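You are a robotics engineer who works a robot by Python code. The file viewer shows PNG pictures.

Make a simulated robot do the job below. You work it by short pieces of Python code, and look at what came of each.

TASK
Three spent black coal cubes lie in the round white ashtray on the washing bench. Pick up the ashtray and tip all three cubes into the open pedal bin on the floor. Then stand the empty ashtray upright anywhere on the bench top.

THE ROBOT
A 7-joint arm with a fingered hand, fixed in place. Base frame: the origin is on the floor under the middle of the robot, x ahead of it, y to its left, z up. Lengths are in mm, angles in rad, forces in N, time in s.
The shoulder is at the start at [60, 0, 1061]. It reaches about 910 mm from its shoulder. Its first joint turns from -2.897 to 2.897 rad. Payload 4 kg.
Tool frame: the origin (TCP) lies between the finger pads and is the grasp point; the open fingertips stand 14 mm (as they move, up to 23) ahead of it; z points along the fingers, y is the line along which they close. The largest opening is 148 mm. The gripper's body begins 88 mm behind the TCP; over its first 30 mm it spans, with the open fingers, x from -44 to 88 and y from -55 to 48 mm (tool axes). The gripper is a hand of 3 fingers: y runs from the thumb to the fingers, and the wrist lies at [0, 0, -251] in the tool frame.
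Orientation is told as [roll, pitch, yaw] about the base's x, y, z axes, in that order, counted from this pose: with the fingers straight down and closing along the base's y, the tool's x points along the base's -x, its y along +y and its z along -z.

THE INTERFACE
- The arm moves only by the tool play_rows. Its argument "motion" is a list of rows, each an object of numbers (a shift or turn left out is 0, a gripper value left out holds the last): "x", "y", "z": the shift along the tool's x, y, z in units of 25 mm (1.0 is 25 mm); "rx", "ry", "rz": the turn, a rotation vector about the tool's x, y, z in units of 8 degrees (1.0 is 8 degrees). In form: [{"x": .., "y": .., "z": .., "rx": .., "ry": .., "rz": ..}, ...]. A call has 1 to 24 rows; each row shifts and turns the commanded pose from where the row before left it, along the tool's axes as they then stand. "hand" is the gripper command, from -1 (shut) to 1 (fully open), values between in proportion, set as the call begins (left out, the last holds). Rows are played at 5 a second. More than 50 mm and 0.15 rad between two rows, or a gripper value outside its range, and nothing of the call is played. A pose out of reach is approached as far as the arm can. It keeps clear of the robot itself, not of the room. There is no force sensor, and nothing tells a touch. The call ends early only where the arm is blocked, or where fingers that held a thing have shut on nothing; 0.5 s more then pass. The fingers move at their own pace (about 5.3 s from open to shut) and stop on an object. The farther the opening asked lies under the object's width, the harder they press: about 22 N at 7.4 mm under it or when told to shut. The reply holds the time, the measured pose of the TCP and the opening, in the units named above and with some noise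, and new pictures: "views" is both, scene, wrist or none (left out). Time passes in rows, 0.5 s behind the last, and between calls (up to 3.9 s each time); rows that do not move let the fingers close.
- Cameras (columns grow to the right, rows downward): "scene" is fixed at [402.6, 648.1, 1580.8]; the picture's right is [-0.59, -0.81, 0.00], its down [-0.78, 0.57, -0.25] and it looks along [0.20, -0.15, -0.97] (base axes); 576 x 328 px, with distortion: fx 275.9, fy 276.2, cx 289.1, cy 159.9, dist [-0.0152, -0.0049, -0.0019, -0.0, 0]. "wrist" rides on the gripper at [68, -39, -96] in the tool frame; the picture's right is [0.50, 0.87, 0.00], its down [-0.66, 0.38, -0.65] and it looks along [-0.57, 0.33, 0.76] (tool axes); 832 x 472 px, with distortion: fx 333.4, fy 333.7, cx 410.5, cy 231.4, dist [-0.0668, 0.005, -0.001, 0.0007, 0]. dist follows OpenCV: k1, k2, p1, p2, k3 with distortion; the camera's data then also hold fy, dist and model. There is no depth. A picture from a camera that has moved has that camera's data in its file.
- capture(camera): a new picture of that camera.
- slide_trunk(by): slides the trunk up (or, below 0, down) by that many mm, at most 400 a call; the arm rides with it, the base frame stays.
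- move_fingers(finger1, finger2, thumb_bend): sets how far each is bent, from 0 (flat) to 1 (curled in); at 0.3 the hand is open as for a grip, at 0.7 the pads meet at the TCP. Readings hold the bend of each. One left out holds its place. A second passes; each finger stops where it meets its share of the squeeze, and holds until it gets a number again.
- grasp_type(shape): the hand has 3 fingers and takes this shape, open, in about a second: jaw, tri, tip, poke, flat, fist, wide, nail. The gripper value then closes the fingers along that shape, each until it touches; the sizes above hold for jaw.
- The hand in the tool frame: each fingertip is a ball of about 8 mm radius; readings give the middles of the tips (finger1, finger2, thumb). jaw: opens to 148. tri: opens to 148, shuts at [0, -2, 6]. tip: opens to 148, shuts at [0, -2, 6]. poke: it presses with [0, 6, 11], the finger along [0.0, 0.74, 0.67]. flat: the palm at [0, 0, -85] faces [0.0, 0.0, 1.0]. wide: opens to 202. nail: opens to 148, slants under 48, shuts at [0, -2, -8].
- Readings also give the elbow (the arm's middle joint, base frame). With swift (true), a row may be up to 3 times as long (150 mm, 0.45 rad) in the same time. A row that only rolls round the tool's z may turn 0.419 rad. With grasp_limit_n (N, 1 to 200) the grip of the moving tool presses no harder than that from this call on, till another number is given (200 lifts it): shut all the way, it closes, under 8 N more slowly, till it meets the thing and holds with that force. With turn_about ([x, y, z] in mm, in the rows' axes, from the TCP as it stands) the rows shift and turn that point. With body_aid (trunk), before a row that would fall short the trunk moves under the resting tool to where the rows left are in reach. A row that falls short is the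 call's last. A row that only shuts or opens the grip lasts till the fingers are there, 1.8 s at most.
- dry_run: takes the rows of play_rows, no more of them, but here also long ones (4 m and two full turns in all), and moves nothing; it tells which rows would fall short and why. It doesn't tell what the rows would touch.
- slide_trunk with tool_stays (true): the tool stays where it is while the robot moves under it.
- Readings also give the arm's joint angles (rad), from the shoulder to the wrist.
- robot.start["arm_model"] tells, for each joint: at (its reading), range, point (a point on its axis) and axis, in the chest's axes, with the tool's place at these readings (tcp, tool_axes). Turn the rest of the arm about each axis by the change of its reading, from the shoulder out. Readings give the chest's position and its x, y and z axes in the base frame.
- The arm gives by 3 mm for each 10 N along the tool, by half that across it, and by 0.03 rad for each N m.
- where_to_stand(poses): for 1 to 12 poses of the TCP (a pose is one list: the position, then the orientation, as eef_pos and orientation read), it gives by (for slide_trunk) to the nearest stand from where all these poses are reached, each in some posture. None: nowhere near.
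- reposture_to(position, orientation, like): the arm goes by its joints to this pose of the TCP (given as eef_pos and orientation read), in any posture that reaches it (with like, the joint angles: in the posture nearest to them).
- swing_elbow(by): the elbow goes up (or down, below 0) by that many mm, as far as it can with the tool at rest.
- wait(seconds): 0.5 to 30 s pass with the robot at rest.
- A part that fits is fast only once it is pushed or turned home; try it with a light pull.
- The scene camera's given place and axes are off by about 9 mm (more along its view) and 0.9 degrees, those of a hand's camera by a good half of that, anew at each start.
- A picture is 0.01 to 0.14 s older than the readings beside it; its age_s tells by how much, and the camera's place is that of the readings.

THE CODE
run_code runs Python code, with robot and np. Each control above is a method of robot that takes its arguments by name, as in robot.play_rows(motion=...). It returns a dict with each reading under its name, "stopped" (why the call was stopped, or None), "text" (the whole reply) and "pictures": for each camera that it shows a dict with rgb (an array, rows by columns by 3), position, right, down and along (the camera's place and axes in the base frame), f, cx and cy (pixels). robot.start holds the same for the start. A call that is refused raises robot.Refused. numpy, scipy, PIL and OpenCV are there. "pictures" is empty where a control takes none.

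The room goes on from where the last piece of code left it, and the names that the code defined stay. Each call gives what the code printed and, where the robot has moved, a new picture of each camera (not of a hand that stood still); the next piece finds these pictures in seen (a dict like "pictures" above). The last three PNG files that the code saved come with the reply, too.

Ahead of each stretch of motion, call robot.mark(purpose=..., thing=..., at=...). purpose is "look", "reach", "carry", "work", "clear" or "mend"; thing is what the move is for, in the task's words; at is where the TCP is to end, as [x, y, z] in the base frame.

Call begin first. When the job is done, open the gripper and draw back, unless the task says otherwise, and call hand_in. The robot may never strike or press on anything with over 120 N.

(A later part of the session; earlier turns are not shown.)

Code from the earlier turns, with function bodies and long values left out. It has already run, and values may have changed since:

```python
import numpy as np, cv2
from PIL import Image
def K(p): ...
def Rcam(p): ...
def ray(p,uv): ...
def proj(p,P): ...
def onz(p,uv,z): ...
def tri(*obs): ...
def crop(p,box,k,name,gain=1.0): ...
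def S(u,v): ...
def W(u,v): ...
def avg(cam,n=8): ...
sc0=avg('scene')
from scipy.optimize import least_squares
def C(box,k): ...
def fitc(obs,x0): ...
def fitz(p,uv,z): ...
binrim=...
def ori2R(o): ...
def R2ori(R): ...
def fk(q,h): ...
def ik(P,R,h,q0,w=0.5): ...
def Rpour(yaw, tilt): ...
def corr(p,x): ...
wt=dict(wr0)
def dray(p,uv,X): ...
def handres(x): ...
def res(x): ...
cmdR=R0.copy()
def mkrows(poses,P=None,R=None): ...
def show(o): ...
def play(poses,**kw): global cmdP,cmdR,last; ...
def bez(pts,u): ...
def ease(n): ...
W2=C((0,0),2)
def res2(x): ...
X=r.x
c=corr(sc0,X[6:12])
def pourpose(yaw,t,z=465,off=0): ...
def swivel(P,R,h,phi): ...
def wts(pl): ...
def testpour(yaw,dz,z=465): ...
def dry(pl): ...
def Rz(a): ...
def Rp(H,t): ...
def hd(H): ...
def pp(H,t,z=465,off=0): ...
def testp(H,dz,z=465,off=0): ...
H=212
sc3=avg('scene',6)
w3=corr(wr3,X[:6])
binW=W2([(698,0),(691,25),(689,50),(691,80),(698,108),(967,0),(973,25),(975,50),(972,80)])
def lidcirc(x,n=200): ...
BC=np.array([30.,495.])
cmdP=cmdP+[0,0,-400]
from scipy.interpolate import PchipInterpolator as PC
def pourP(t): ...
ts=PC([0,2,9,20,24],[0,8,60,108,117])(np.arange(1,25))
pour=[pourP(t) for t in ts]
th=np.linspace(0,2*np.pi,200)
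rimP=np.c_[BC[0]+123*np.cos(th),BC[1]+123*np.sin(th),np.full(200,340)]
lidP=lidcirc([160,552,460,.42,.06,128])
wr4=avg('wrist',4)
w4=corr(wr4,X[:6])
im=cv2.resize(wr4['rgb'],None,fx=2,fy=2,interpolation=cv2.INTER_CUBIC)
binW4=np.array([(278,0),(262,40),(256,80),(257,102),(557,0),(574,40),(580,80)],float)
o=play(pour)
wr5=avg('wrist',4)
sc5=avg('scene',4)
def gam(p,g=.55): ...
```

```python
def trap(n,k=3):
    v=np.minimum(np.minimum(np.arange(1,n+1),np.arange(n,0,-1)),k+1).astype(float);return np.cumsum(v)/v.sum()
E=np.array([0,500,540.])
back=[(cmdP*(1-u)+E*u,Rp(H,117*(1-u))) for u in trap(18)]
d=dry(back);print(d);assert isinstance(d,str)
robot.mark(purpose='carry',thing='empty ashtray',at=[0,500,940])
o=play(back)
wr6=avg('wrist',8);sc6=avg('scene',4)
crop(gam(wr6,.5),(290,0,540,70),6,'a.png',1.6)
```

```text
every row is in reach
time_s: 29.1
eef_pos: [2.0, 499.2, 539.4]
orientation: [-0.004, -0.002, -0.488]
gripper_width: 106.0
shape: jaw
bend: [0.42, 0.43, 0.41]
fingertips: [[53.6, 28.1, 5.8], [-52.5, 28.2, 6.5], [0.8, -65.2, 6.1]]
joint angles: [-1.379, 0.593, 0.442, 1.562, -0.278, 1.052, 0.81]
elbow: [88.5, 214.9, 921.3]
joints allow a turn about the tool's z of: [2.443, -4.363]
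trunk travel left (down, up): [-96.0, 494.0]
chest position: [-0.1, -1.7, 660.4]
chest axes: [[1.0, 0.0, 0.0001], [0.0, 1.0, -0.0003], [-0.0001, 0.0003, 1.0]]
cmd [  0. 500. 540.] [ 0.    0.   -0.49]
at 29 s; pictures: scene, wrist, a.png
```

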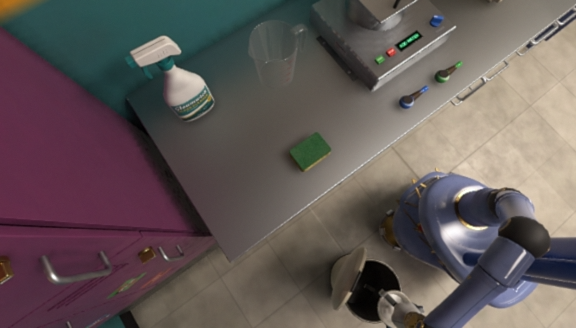

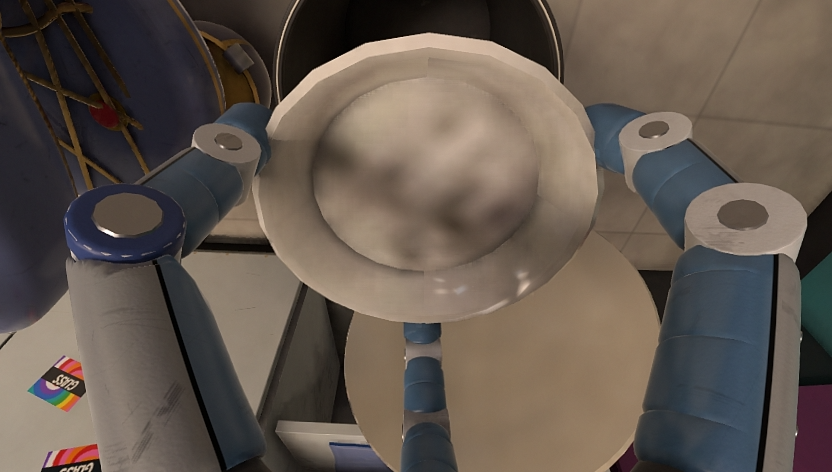

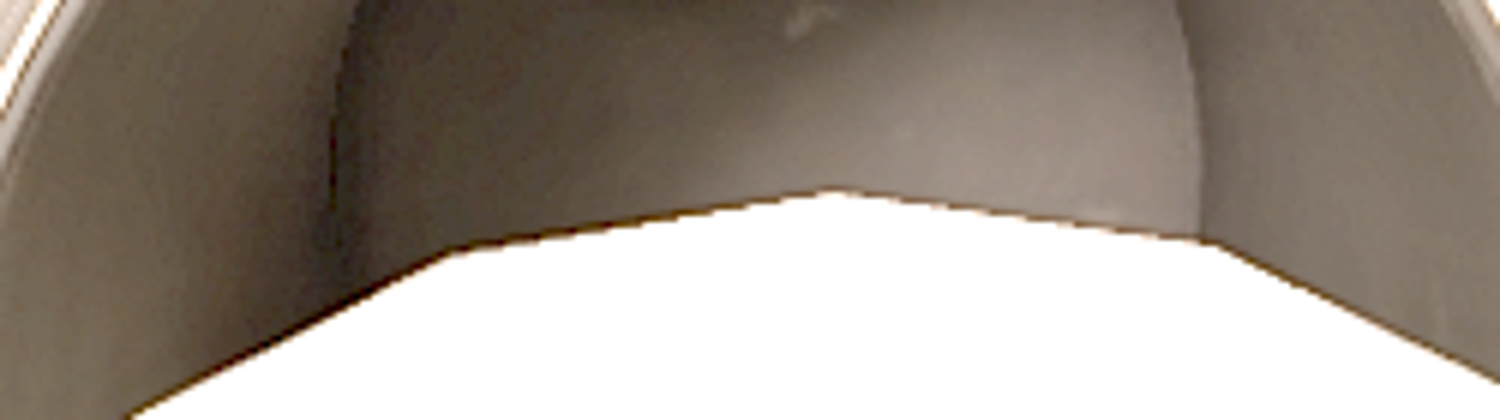

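```python
robot.mark(purpose='carry',thing='empty ashtray',at=[0,500,940])
o=robot.slide_trunk(by=400);print(o['text']);last=o
cmdP=cmdP+[0,0,400]
wr7=avg('wrist',8);sc7=avg('scene',16)
crop(gam(wr7,.5),(290,0,540,70),6,'a.png',1.6)
a=crop(gam(sc0,.5),(325,245,415,328),9,'t.png',2.2);b=crop(gam(sc7,.5),(325,245,415,328),9,'t.png',2.2)
Image.fromarray(np.hstack([a,b])).save('t.png')
```

```text
time_s: 34.5
eef_pos: [1.4, 499.5, 938.2]
orientation: [-0.002, 0.0, -0.488]
gripper_width: 106.0
shape: jaw
bend: [0.42, 0.43, 0.41]
fingertips: [[54.0, 29.4, 5.8], [-52.5, 28.2, 6.5], [0.8, -65.2, 6.1]]
joint angles: [-1.382, 0.593, 0.435, 1.562, -0.274, 1.049, 0.806]
elbow: [86.1, 212.7, 1321.3]
trunk travel left (down, up): [-496.0, 94.0]
chest position: [-1.0, 0.6, 1060.1]
chest axes: [[1.0, 0.0, 0.0], [0.0, 1.0, -0.0003], [0.0, 0.0003, 1.0]]
at 34 s; pictures: scene, wrist, a.png, t.png
```

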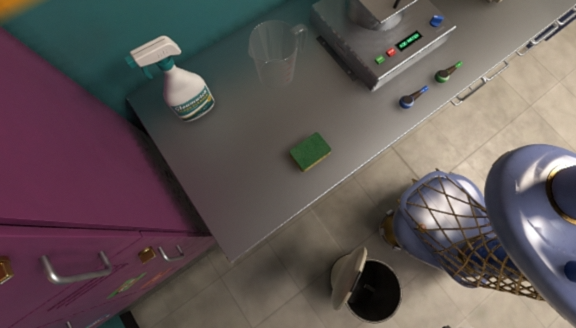

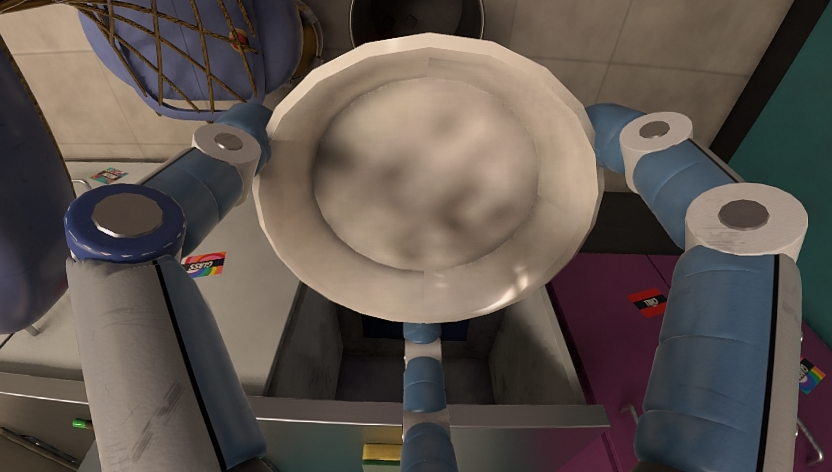

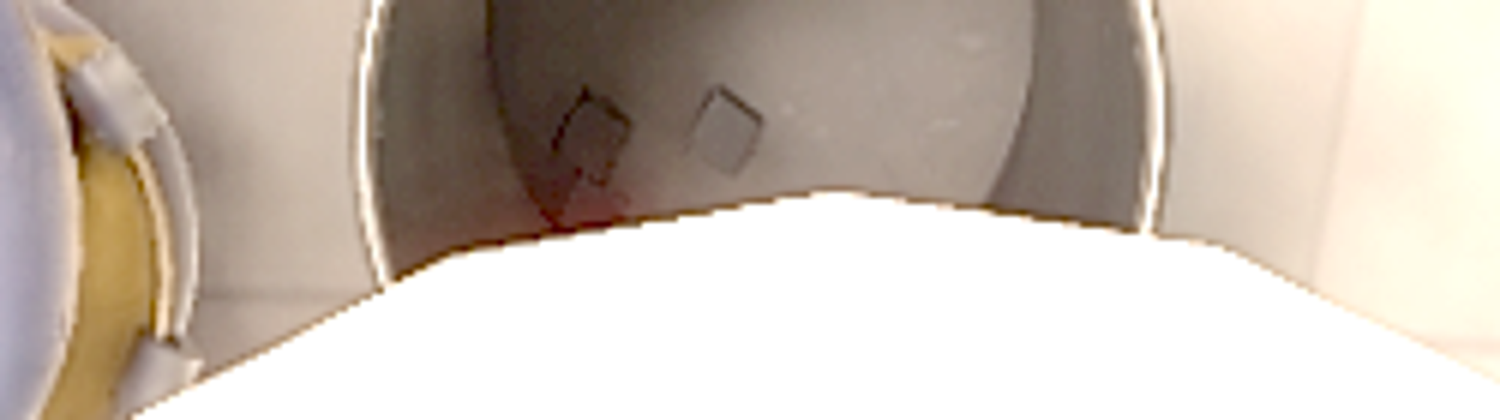

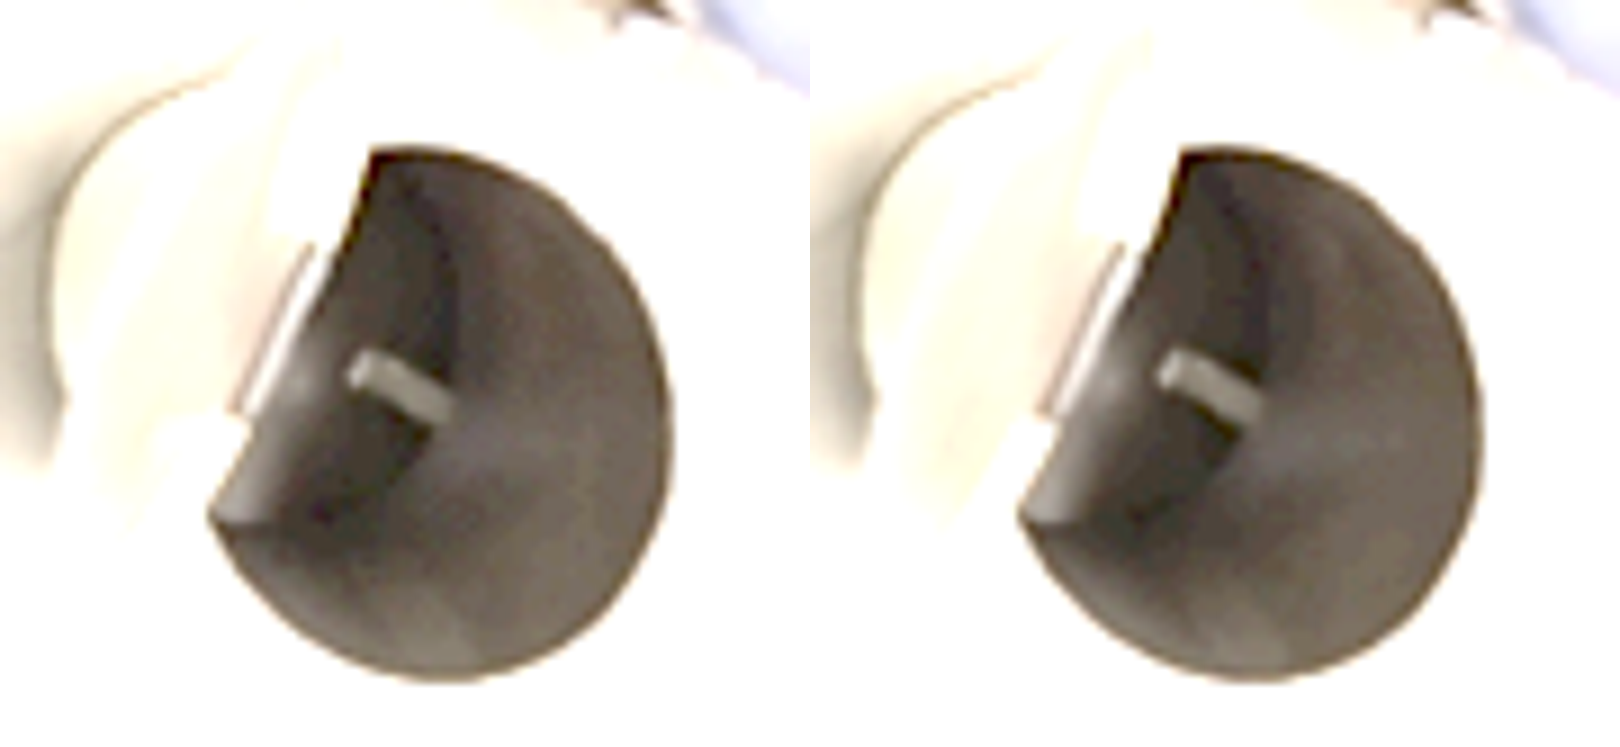

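```python
D=np.array([520.,338.,884.])
robot.mark(purpose='carry',thing='empty ashtray',at=D.tolist())
M=cmdP+[52,-3,2]
o=play([(cmdP*(1-u)+M*u,cmdR) for u in ease(3)])
wr8=avg('wrist',8)
crop(gam(wr8,.5),(290,0,540,70),6,'a.png',1.6)
d=np.abs(sc7['rgb'].astype(float)/sc7['rgb'].mean()-sc3['rgb'].astype(float)/sc3['rgb'].mean()).mean(2)
Image.fromarray(np.clip(d*500,0,255).astype(np.uint8)).resize((1152,656)).save('b.png')
# ashtray's place in the hand
wtc=corr(wt,X[:6])
rim_before=W2([(871,75),(750,94),(639,149),(560,231),(520,412),(552,495),(614,563),(690,612),(775,640),(940,641),(1035,610),(1115,560),(1178,492),(1210,405),(1178,227),(1102,146),(994,93)])
rim_after=W2([(860,67),(738,87),(628,143),(549,224),(510,410),(543,494),(604,561),(680,611),(766,640),(932,641),(1027,608),(1107,557),(1168,488),(1202,400),(1168,217),(1092,137),(983,84)])
for rr in (rim_before,rim_after):
    f=lambda x:np.linalg.norm(onz(wtc,rr,x[2])[:,:2]-x[:2],axis=1)-60
    r=least_squares(f,[0,0,0.]);print(r.x,np.std(r.fun))
```

```text
time_s: 35.6
eef_pos: [52.4, 497.5, 941.4]
orientation: [-0.002, 0.0, -0.488]
gripper_width: 105.9
shape: jaw
bend: [0.42, 0.43, 0.41]
fingertips: [[53.6, 27.9, 6.6], [-51.9, 27.4, 6.2], [0.2, -66.7, 6.2]]
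joint angles: [-1.279, 0.569, 0.428, 1.59, -0.26, 1.04, 0.698]
elbow: [104.6, 205.7, 1328.3]
joints allow a turn about the tool's z of: [2.618, -4.189]
trunk travel left (down, up): [-496.0, 94.0]
chest position: [-0.9, 0.6, 1060.2]
chest axes: [[1.0, 0.0, 0.0], [0.0, 1.0, -0.0003], [0.0, 0.0003, 1.0]]
cmd [ 52. 497. 942.] [ 0.    0.   -0.49]
[ 0.29  0.5  -1.13] 0.3198294081773569
[ 0.05 -1.5  -1.36] 0.3649062225549573
at 36 s; pictures: scene, wrist, a.png, b.png
```

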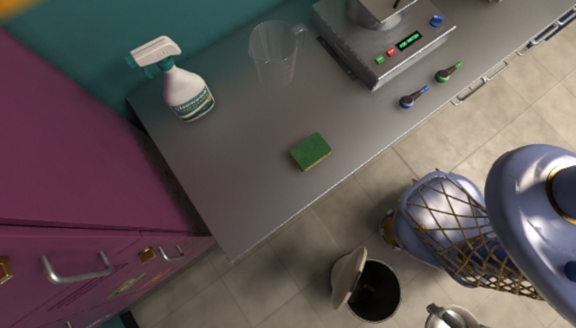

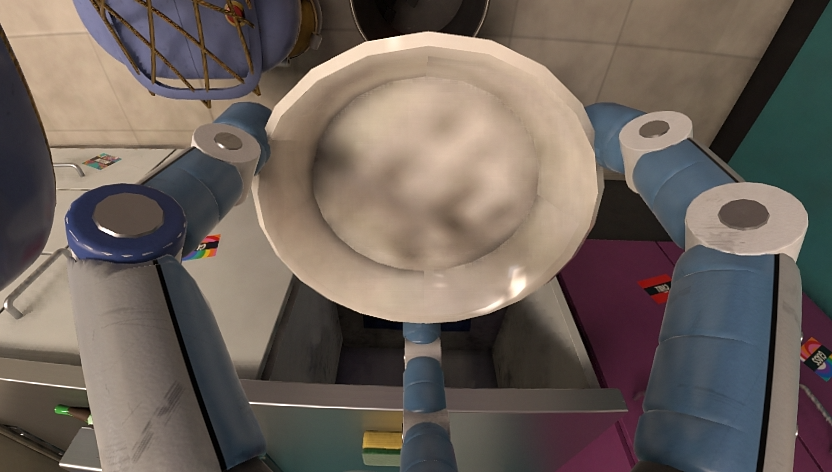

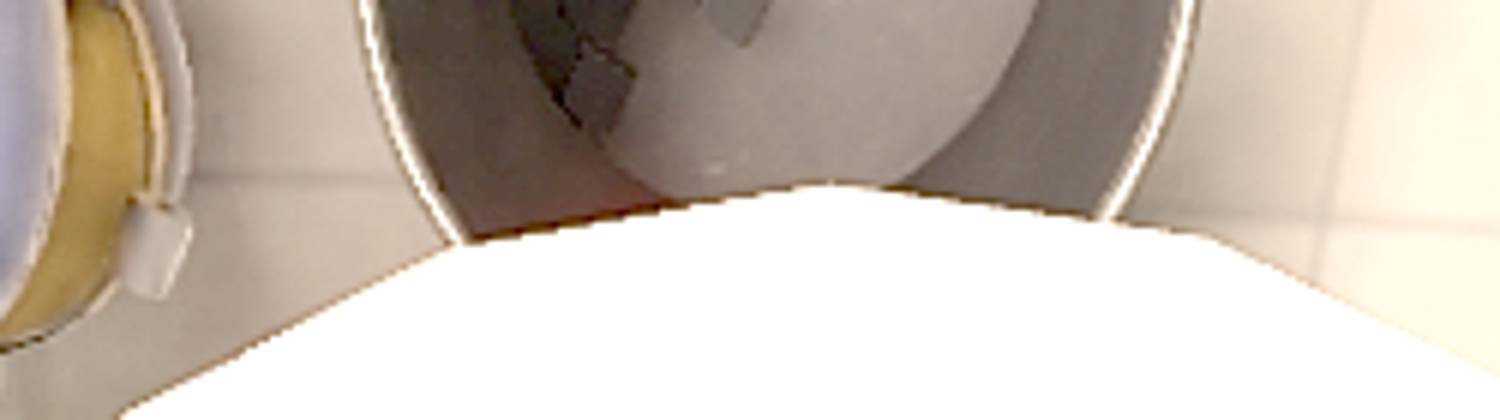

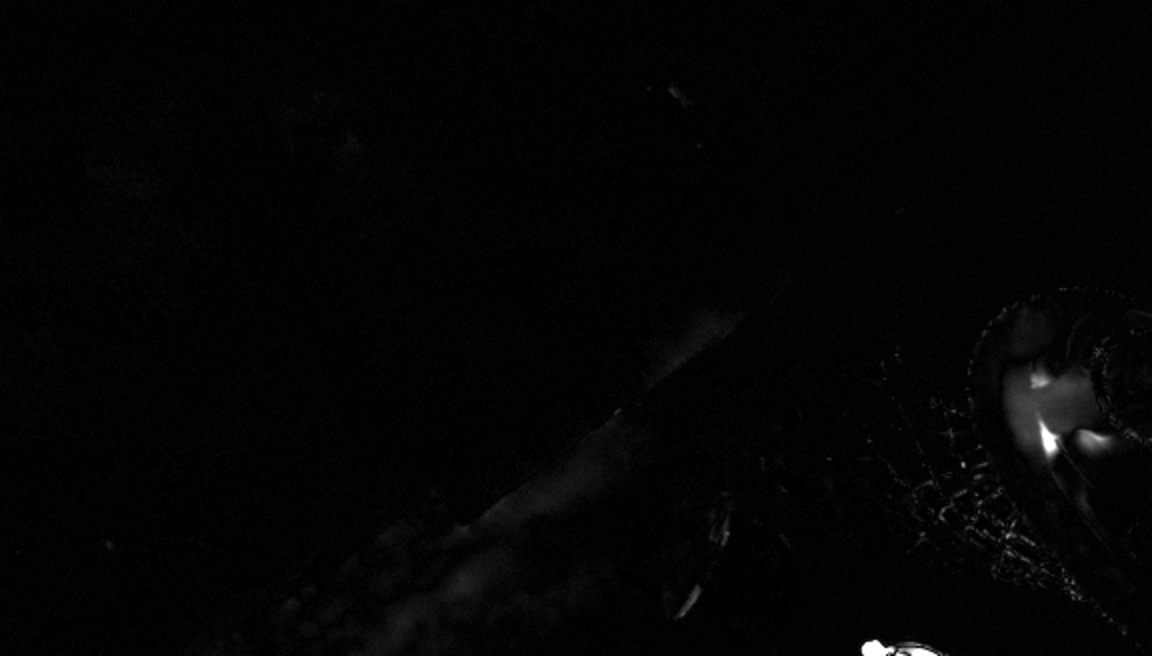

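```python
Cq=C((290,0),6);w7=corr(wr7,X[:6]);w8=corr(wr8,X[:6])
print(onz(w7,Cq([(592,138),(727,132)]),40));print(onz(w8,Cq([(595,8),(735,5),(598,90)]),40))
gx,gy=np.meshgrid(np.arange(0,160,.25),np.arange(370,520,.25),indexing='ij');ims=[]
for w_ in (w3,w7,w8):
    uv=proj(w_,np.c_[gx.ravel(),gy.ravel(),np.full(gx.size,40)]).reshape(*gx.shape,2).astype(np.float32)
    ims.append(np.clip(255*(cv2.remap(w_['rgb'],uv[...,0],uv[...,1],cv2.INTER_CUBIC)/60.)**.55,0,255).astype(np.uint8))
Image.fromarray(np.hstack(ims)).save('a.png')
```

```text
[[ 67.47 423.93  40.  ]
 [ 63.53 482.27  40.  ]]
[[ 70.72 422.21  40.  ]
 [ 68.04 480.99  40.  ]
 [101.28 423.28  40.  ]]
at 36 s; pictures: a.png
```

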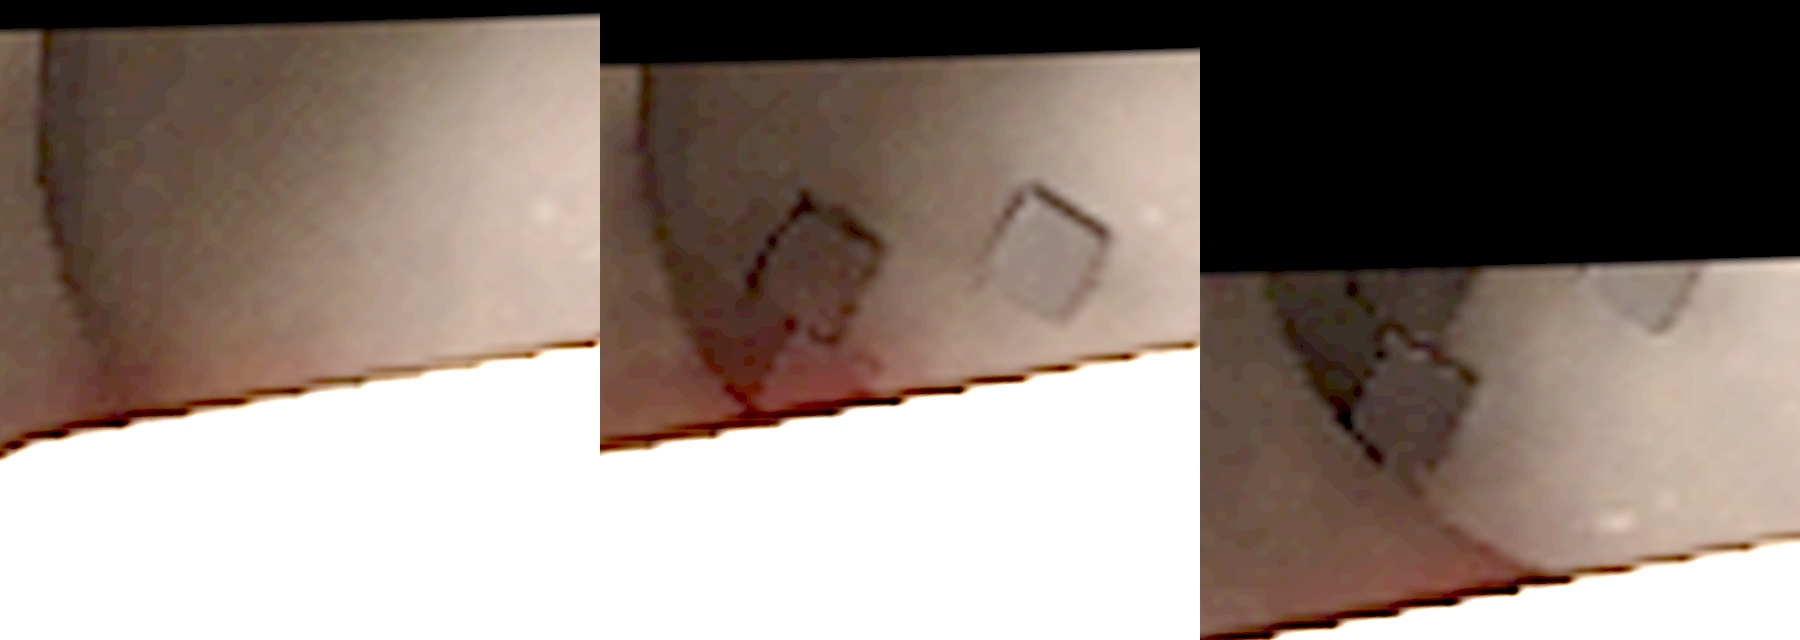

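```python
D=np.array([520.,338.,883.7])
ctrl=[cmdP,[280,470,955],[440,340,985],[520,338,965],[520,338,925],D]
uu=np.linspace(0,1,400);pts=np.array([bez(ctrl,u) for u in uu]);sl=np.r_[0,np.cumsum(np.linalg.norm(np.diff(pts,axis=0),axis=1))]
v=np.array([10,20,30,38,42,44,44,44,44,42,38,34,30,25,20,16,12,9,6,4,2.]);ss=np.cumsum(v)/v.sum()*sl[-1]
path=[(bez(ctrl,np.interp(a,sl,uu)),cmdR) for a in ss];print(np.array([p for p,_ in path]).round())
d=dry(path);print(d);assert isinstance(d,str)
robot.mark(purpose='carry',thing='empty ashtray',at=D.tolist())
o=play(path)
sc9=avg('scene',4);crop(sc9,(280,70,450,190),8,'c.png',1.3)
```

```text
[[ 62. 496. 943.]
 [ 81. 493. 944.]
 [110. 487. 946.]
 [146. 479. 949.]
 [186. 468. 952.]
 [226. 454. 955.]
 [267. 439. 958.]
 [307. 423. 961.]
 [346. 406. 963.]
 [384. 390. 964.]
 [418. 375. 963.]
 [449. 362. 959.]
 [475. 351. 953.]
 [496. 344. 943.]
 [510. 340. 930.]
 [517. 338. 916.]
 [519. 338. 904.]
 [520. 338. 895.]
 [520. 338. 890.]
 [520. 338. 886.]
 [520. 338. 884.]]
every row is in reach
time_s: 40.3
eef_pos: [520.8, 339.6, 883.8]
orientation: [-0.002, 0.0, -0.488]
gripper_width: 105.9
shape: jaw
bend: [0.41, 0.43, 0.4]
fingertips: [[53.6, 27.9, 6.6], [-51.9, 27.4, 6.2], [0.2, -66.7, 6.2]]
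joint angles: [-0.471, 0.845, 0.279, 1.255, -0.237, 1.075, -0.307]
elbow: [300.7, 136.2, 1260.3]
joints allow a turn about the tool's z of: [3.84, -3.142]
trunk travel left (down, up): [-496.0, 94.0]
chest position: [-0.7, 0.5, 1060.2]
chest axes: [[1.0, 0.0, -0.0002], [0.0, 1.0, -0.0002], [0.0002, 0.0002, 1.0]]
cmd [520.  338.  883.7] [ 0.    0.   -0.49]
at 40 s; pictures: scene, wrist, c.png
```

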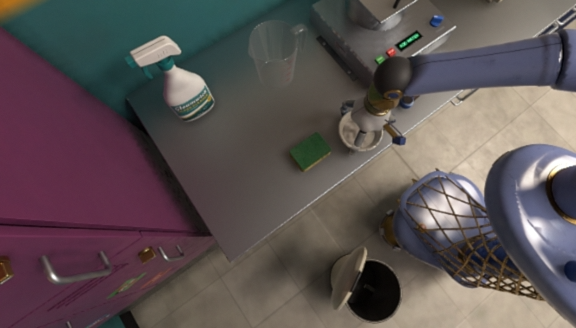

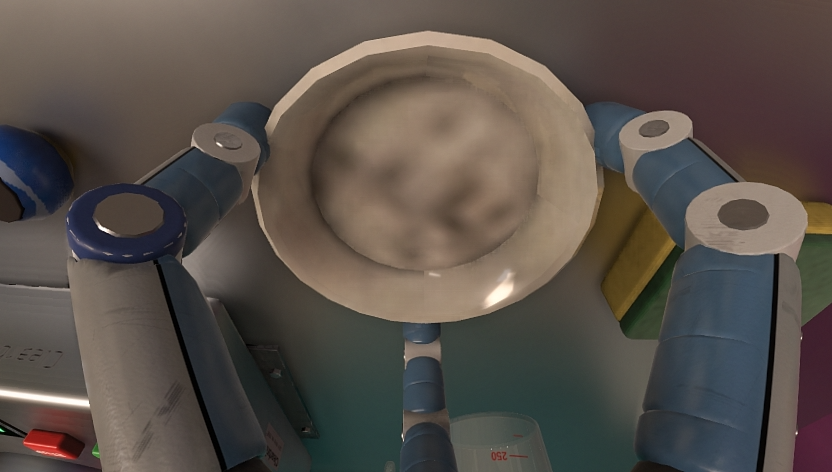

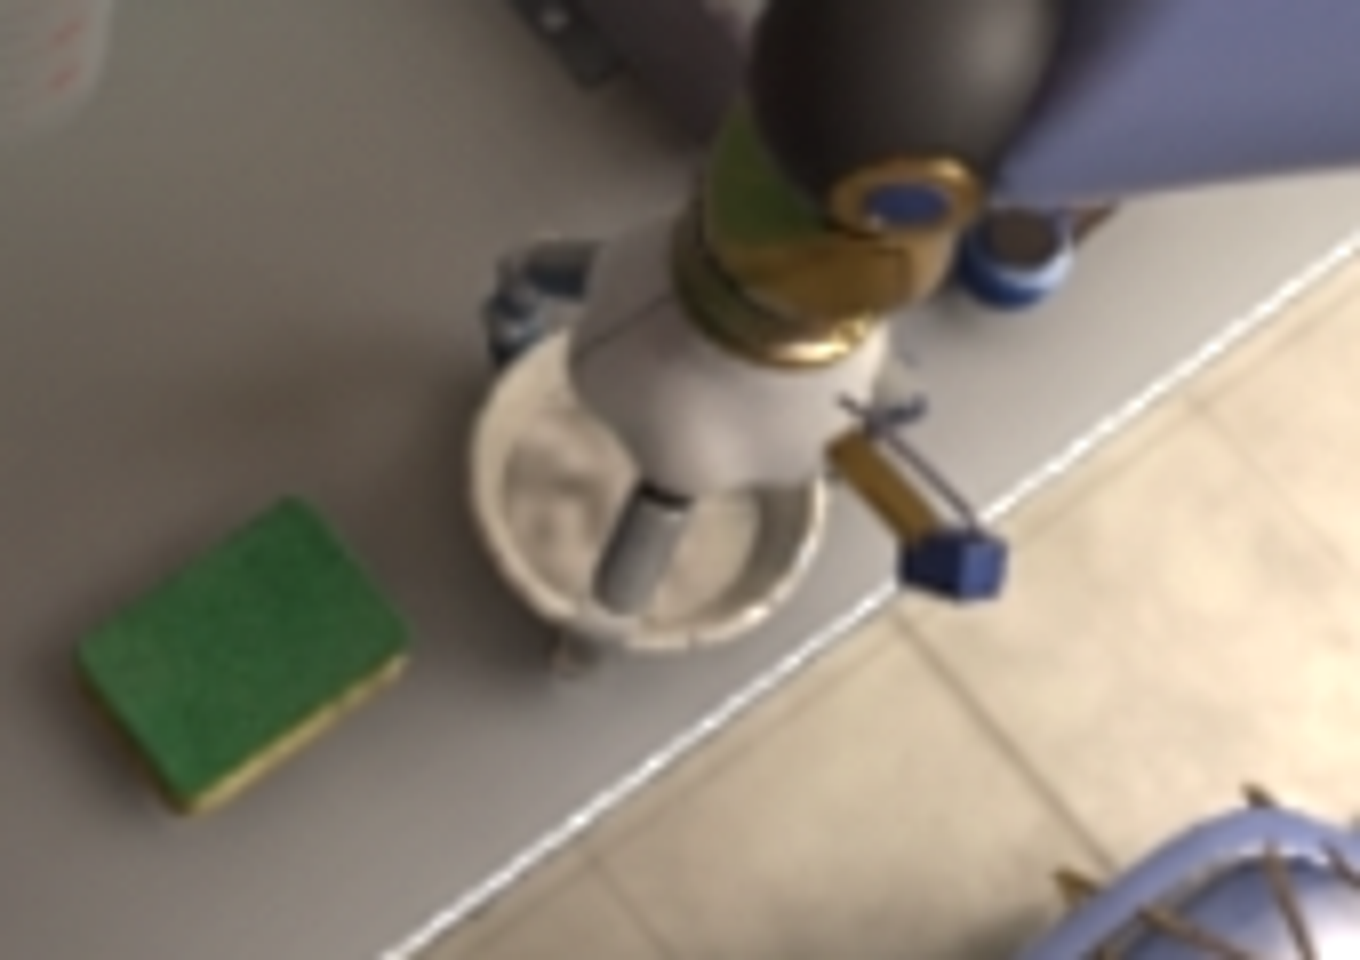

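```python
F=np.array([470.,300.,1060.])
robot.mark(purpose='clear',thing='empty ashtray',at=F.tolist())
o=play([(cmdP,cmdR)],hand=1)
assert o['gripper_width']>140
o=play([(bez([D,D+[0,0,70],D+[0,0,130],F],u),cmdR) for u in ease(9)])
scA=avg('scene',6);wrA=avg('wrist',4)
Image.fromarray(np.vstack([sc0['rgb'],scA['rgb']])).resize((1152,1312),Image.LANCZOS).save('a.png')
wA=corr(wrA,X[:6]);im=cv2.resize(wrA['rgb'],None,fx=2,fy=2,interpolation=cv2.INTER_CUBIC)
for uv in proj(wA,np.c_[519.5+60*np.cos(th[::8]),337.5+60*np.sin(th[::8]),np.full(25,885.3)]): cv2.circle(im,(int(uv[0]*2+1),int(uv[1]*2+1)),2,(0,255,0),-1)
Image.fromarray(im).save('b.png')
```

```text
time_s: 41.9
eef_pos: [520.9, 339.8, 883.8]
orientation: [-0.002, 0.0, -0.488]
gripper_width: 146.7
shape: jaw
bend: [0.3, 0.3, 0.3]
fingertips: [[71.2, 40.9, 6.6], [-72.2, 41.2, 4.9], [0.7, -83.9, 6.6]]
joint angles: [-0.473, 0.846, 0.279, 1.253, -0.237, 1.075, -0.307]
elbow: [299.4, 132.7, 1257.0]
joints allow a turn about the tool's z of: [3.84, -3.142]
trunk travel left (down, up): [-496.0, 94.0]
chest position: [-0.8, 0.5, 1060.2]
chest axes: [[1.0, 0.0, -0.0001], [0.0, 1.0, -0.0002], [0.0001, 0.0002, 1.0]]
cmd [520.  338.  883.7] [ 0.    0.   -0.49]
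time_s: 44.1
eef_pos: [470.8, 299.9, 1060.3]
orientation: [-0.002, 0.0, -0.488]
gripper_width: 146.8
shape: jaw
bend: [0.3, 0.3, 0.3]
fingertips: [[71.2, 40.9, 6.6], [-72.2, 41.2, 4.9], [0.3, -81.8, 6.1]]
joint angles: [-0.417, 0.489, 0.326, 1.312, -0.155, 1.365, -0.344]
elbow: [228.1, 88.2, 1342.2]
joints allow a turn about the tool's z of: [3.665, -3.142]
trunk travel left (down, up): [-496.0, 94.0]
chest position: [-0.8, 0.5, 1060.2]
chest axes: [[1.0, 0.0, -0.0001], [0.0, 1.0, -0.0002], [0.0001, 0.0002, 1.0]]
cmd [ 470.  300. 1060.] [ 0.    0.   -0.49]
at 44 s; pictures: scene, wrist, a.png, b.png
```

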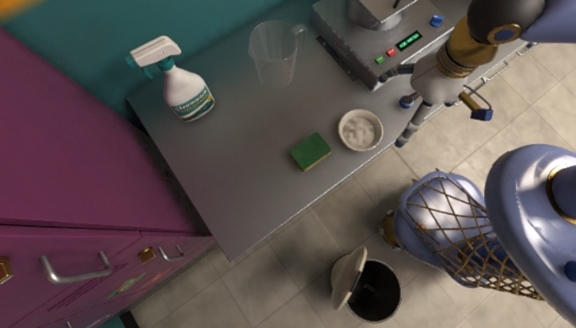

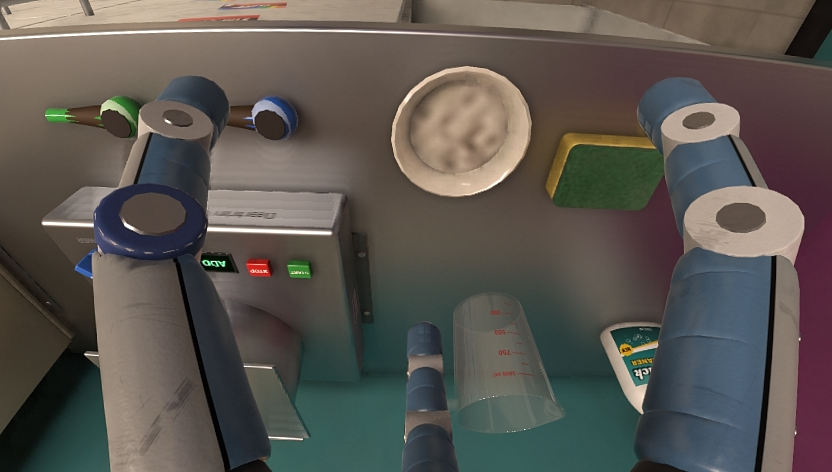

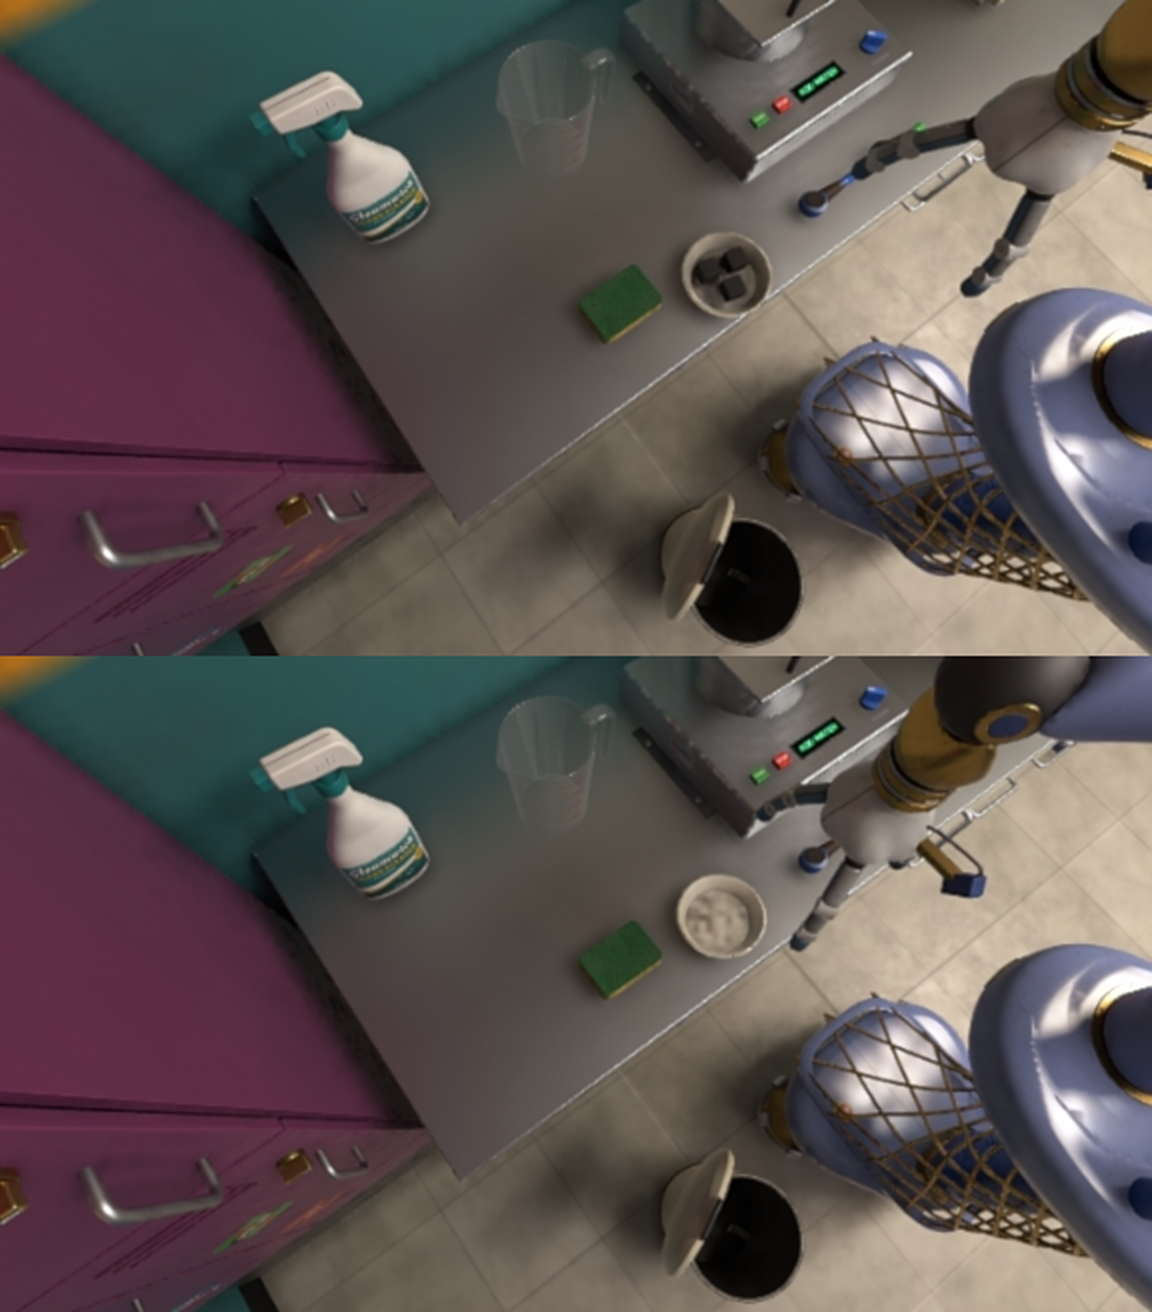

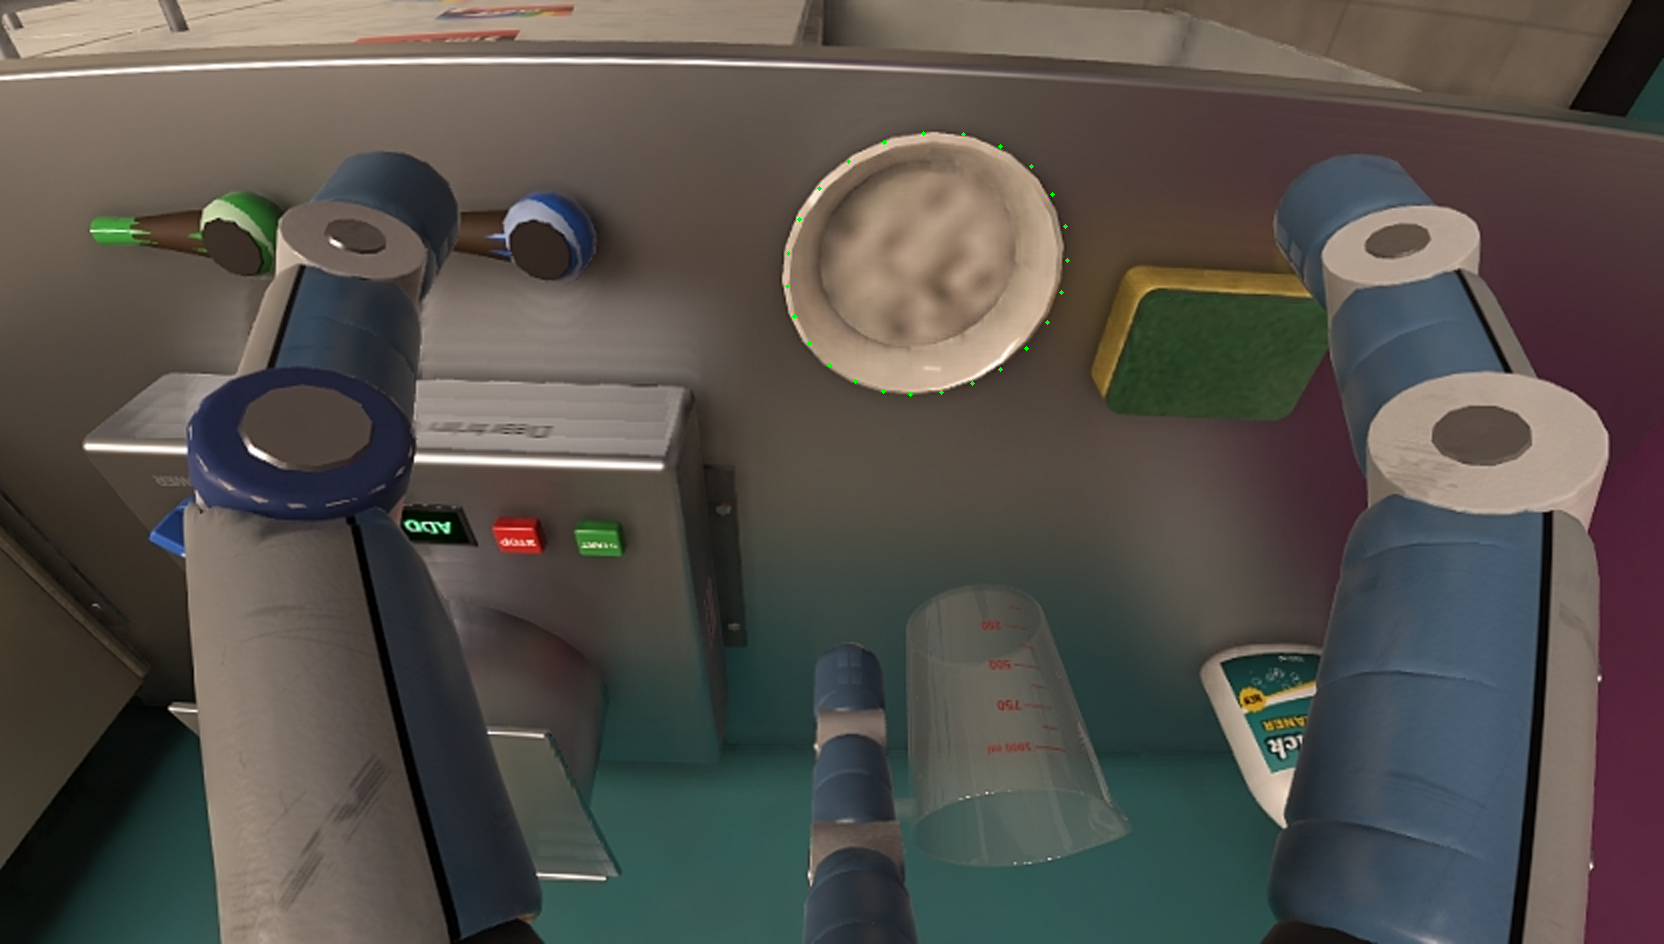

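Request:
hand_in()

```text
Handed in.
```

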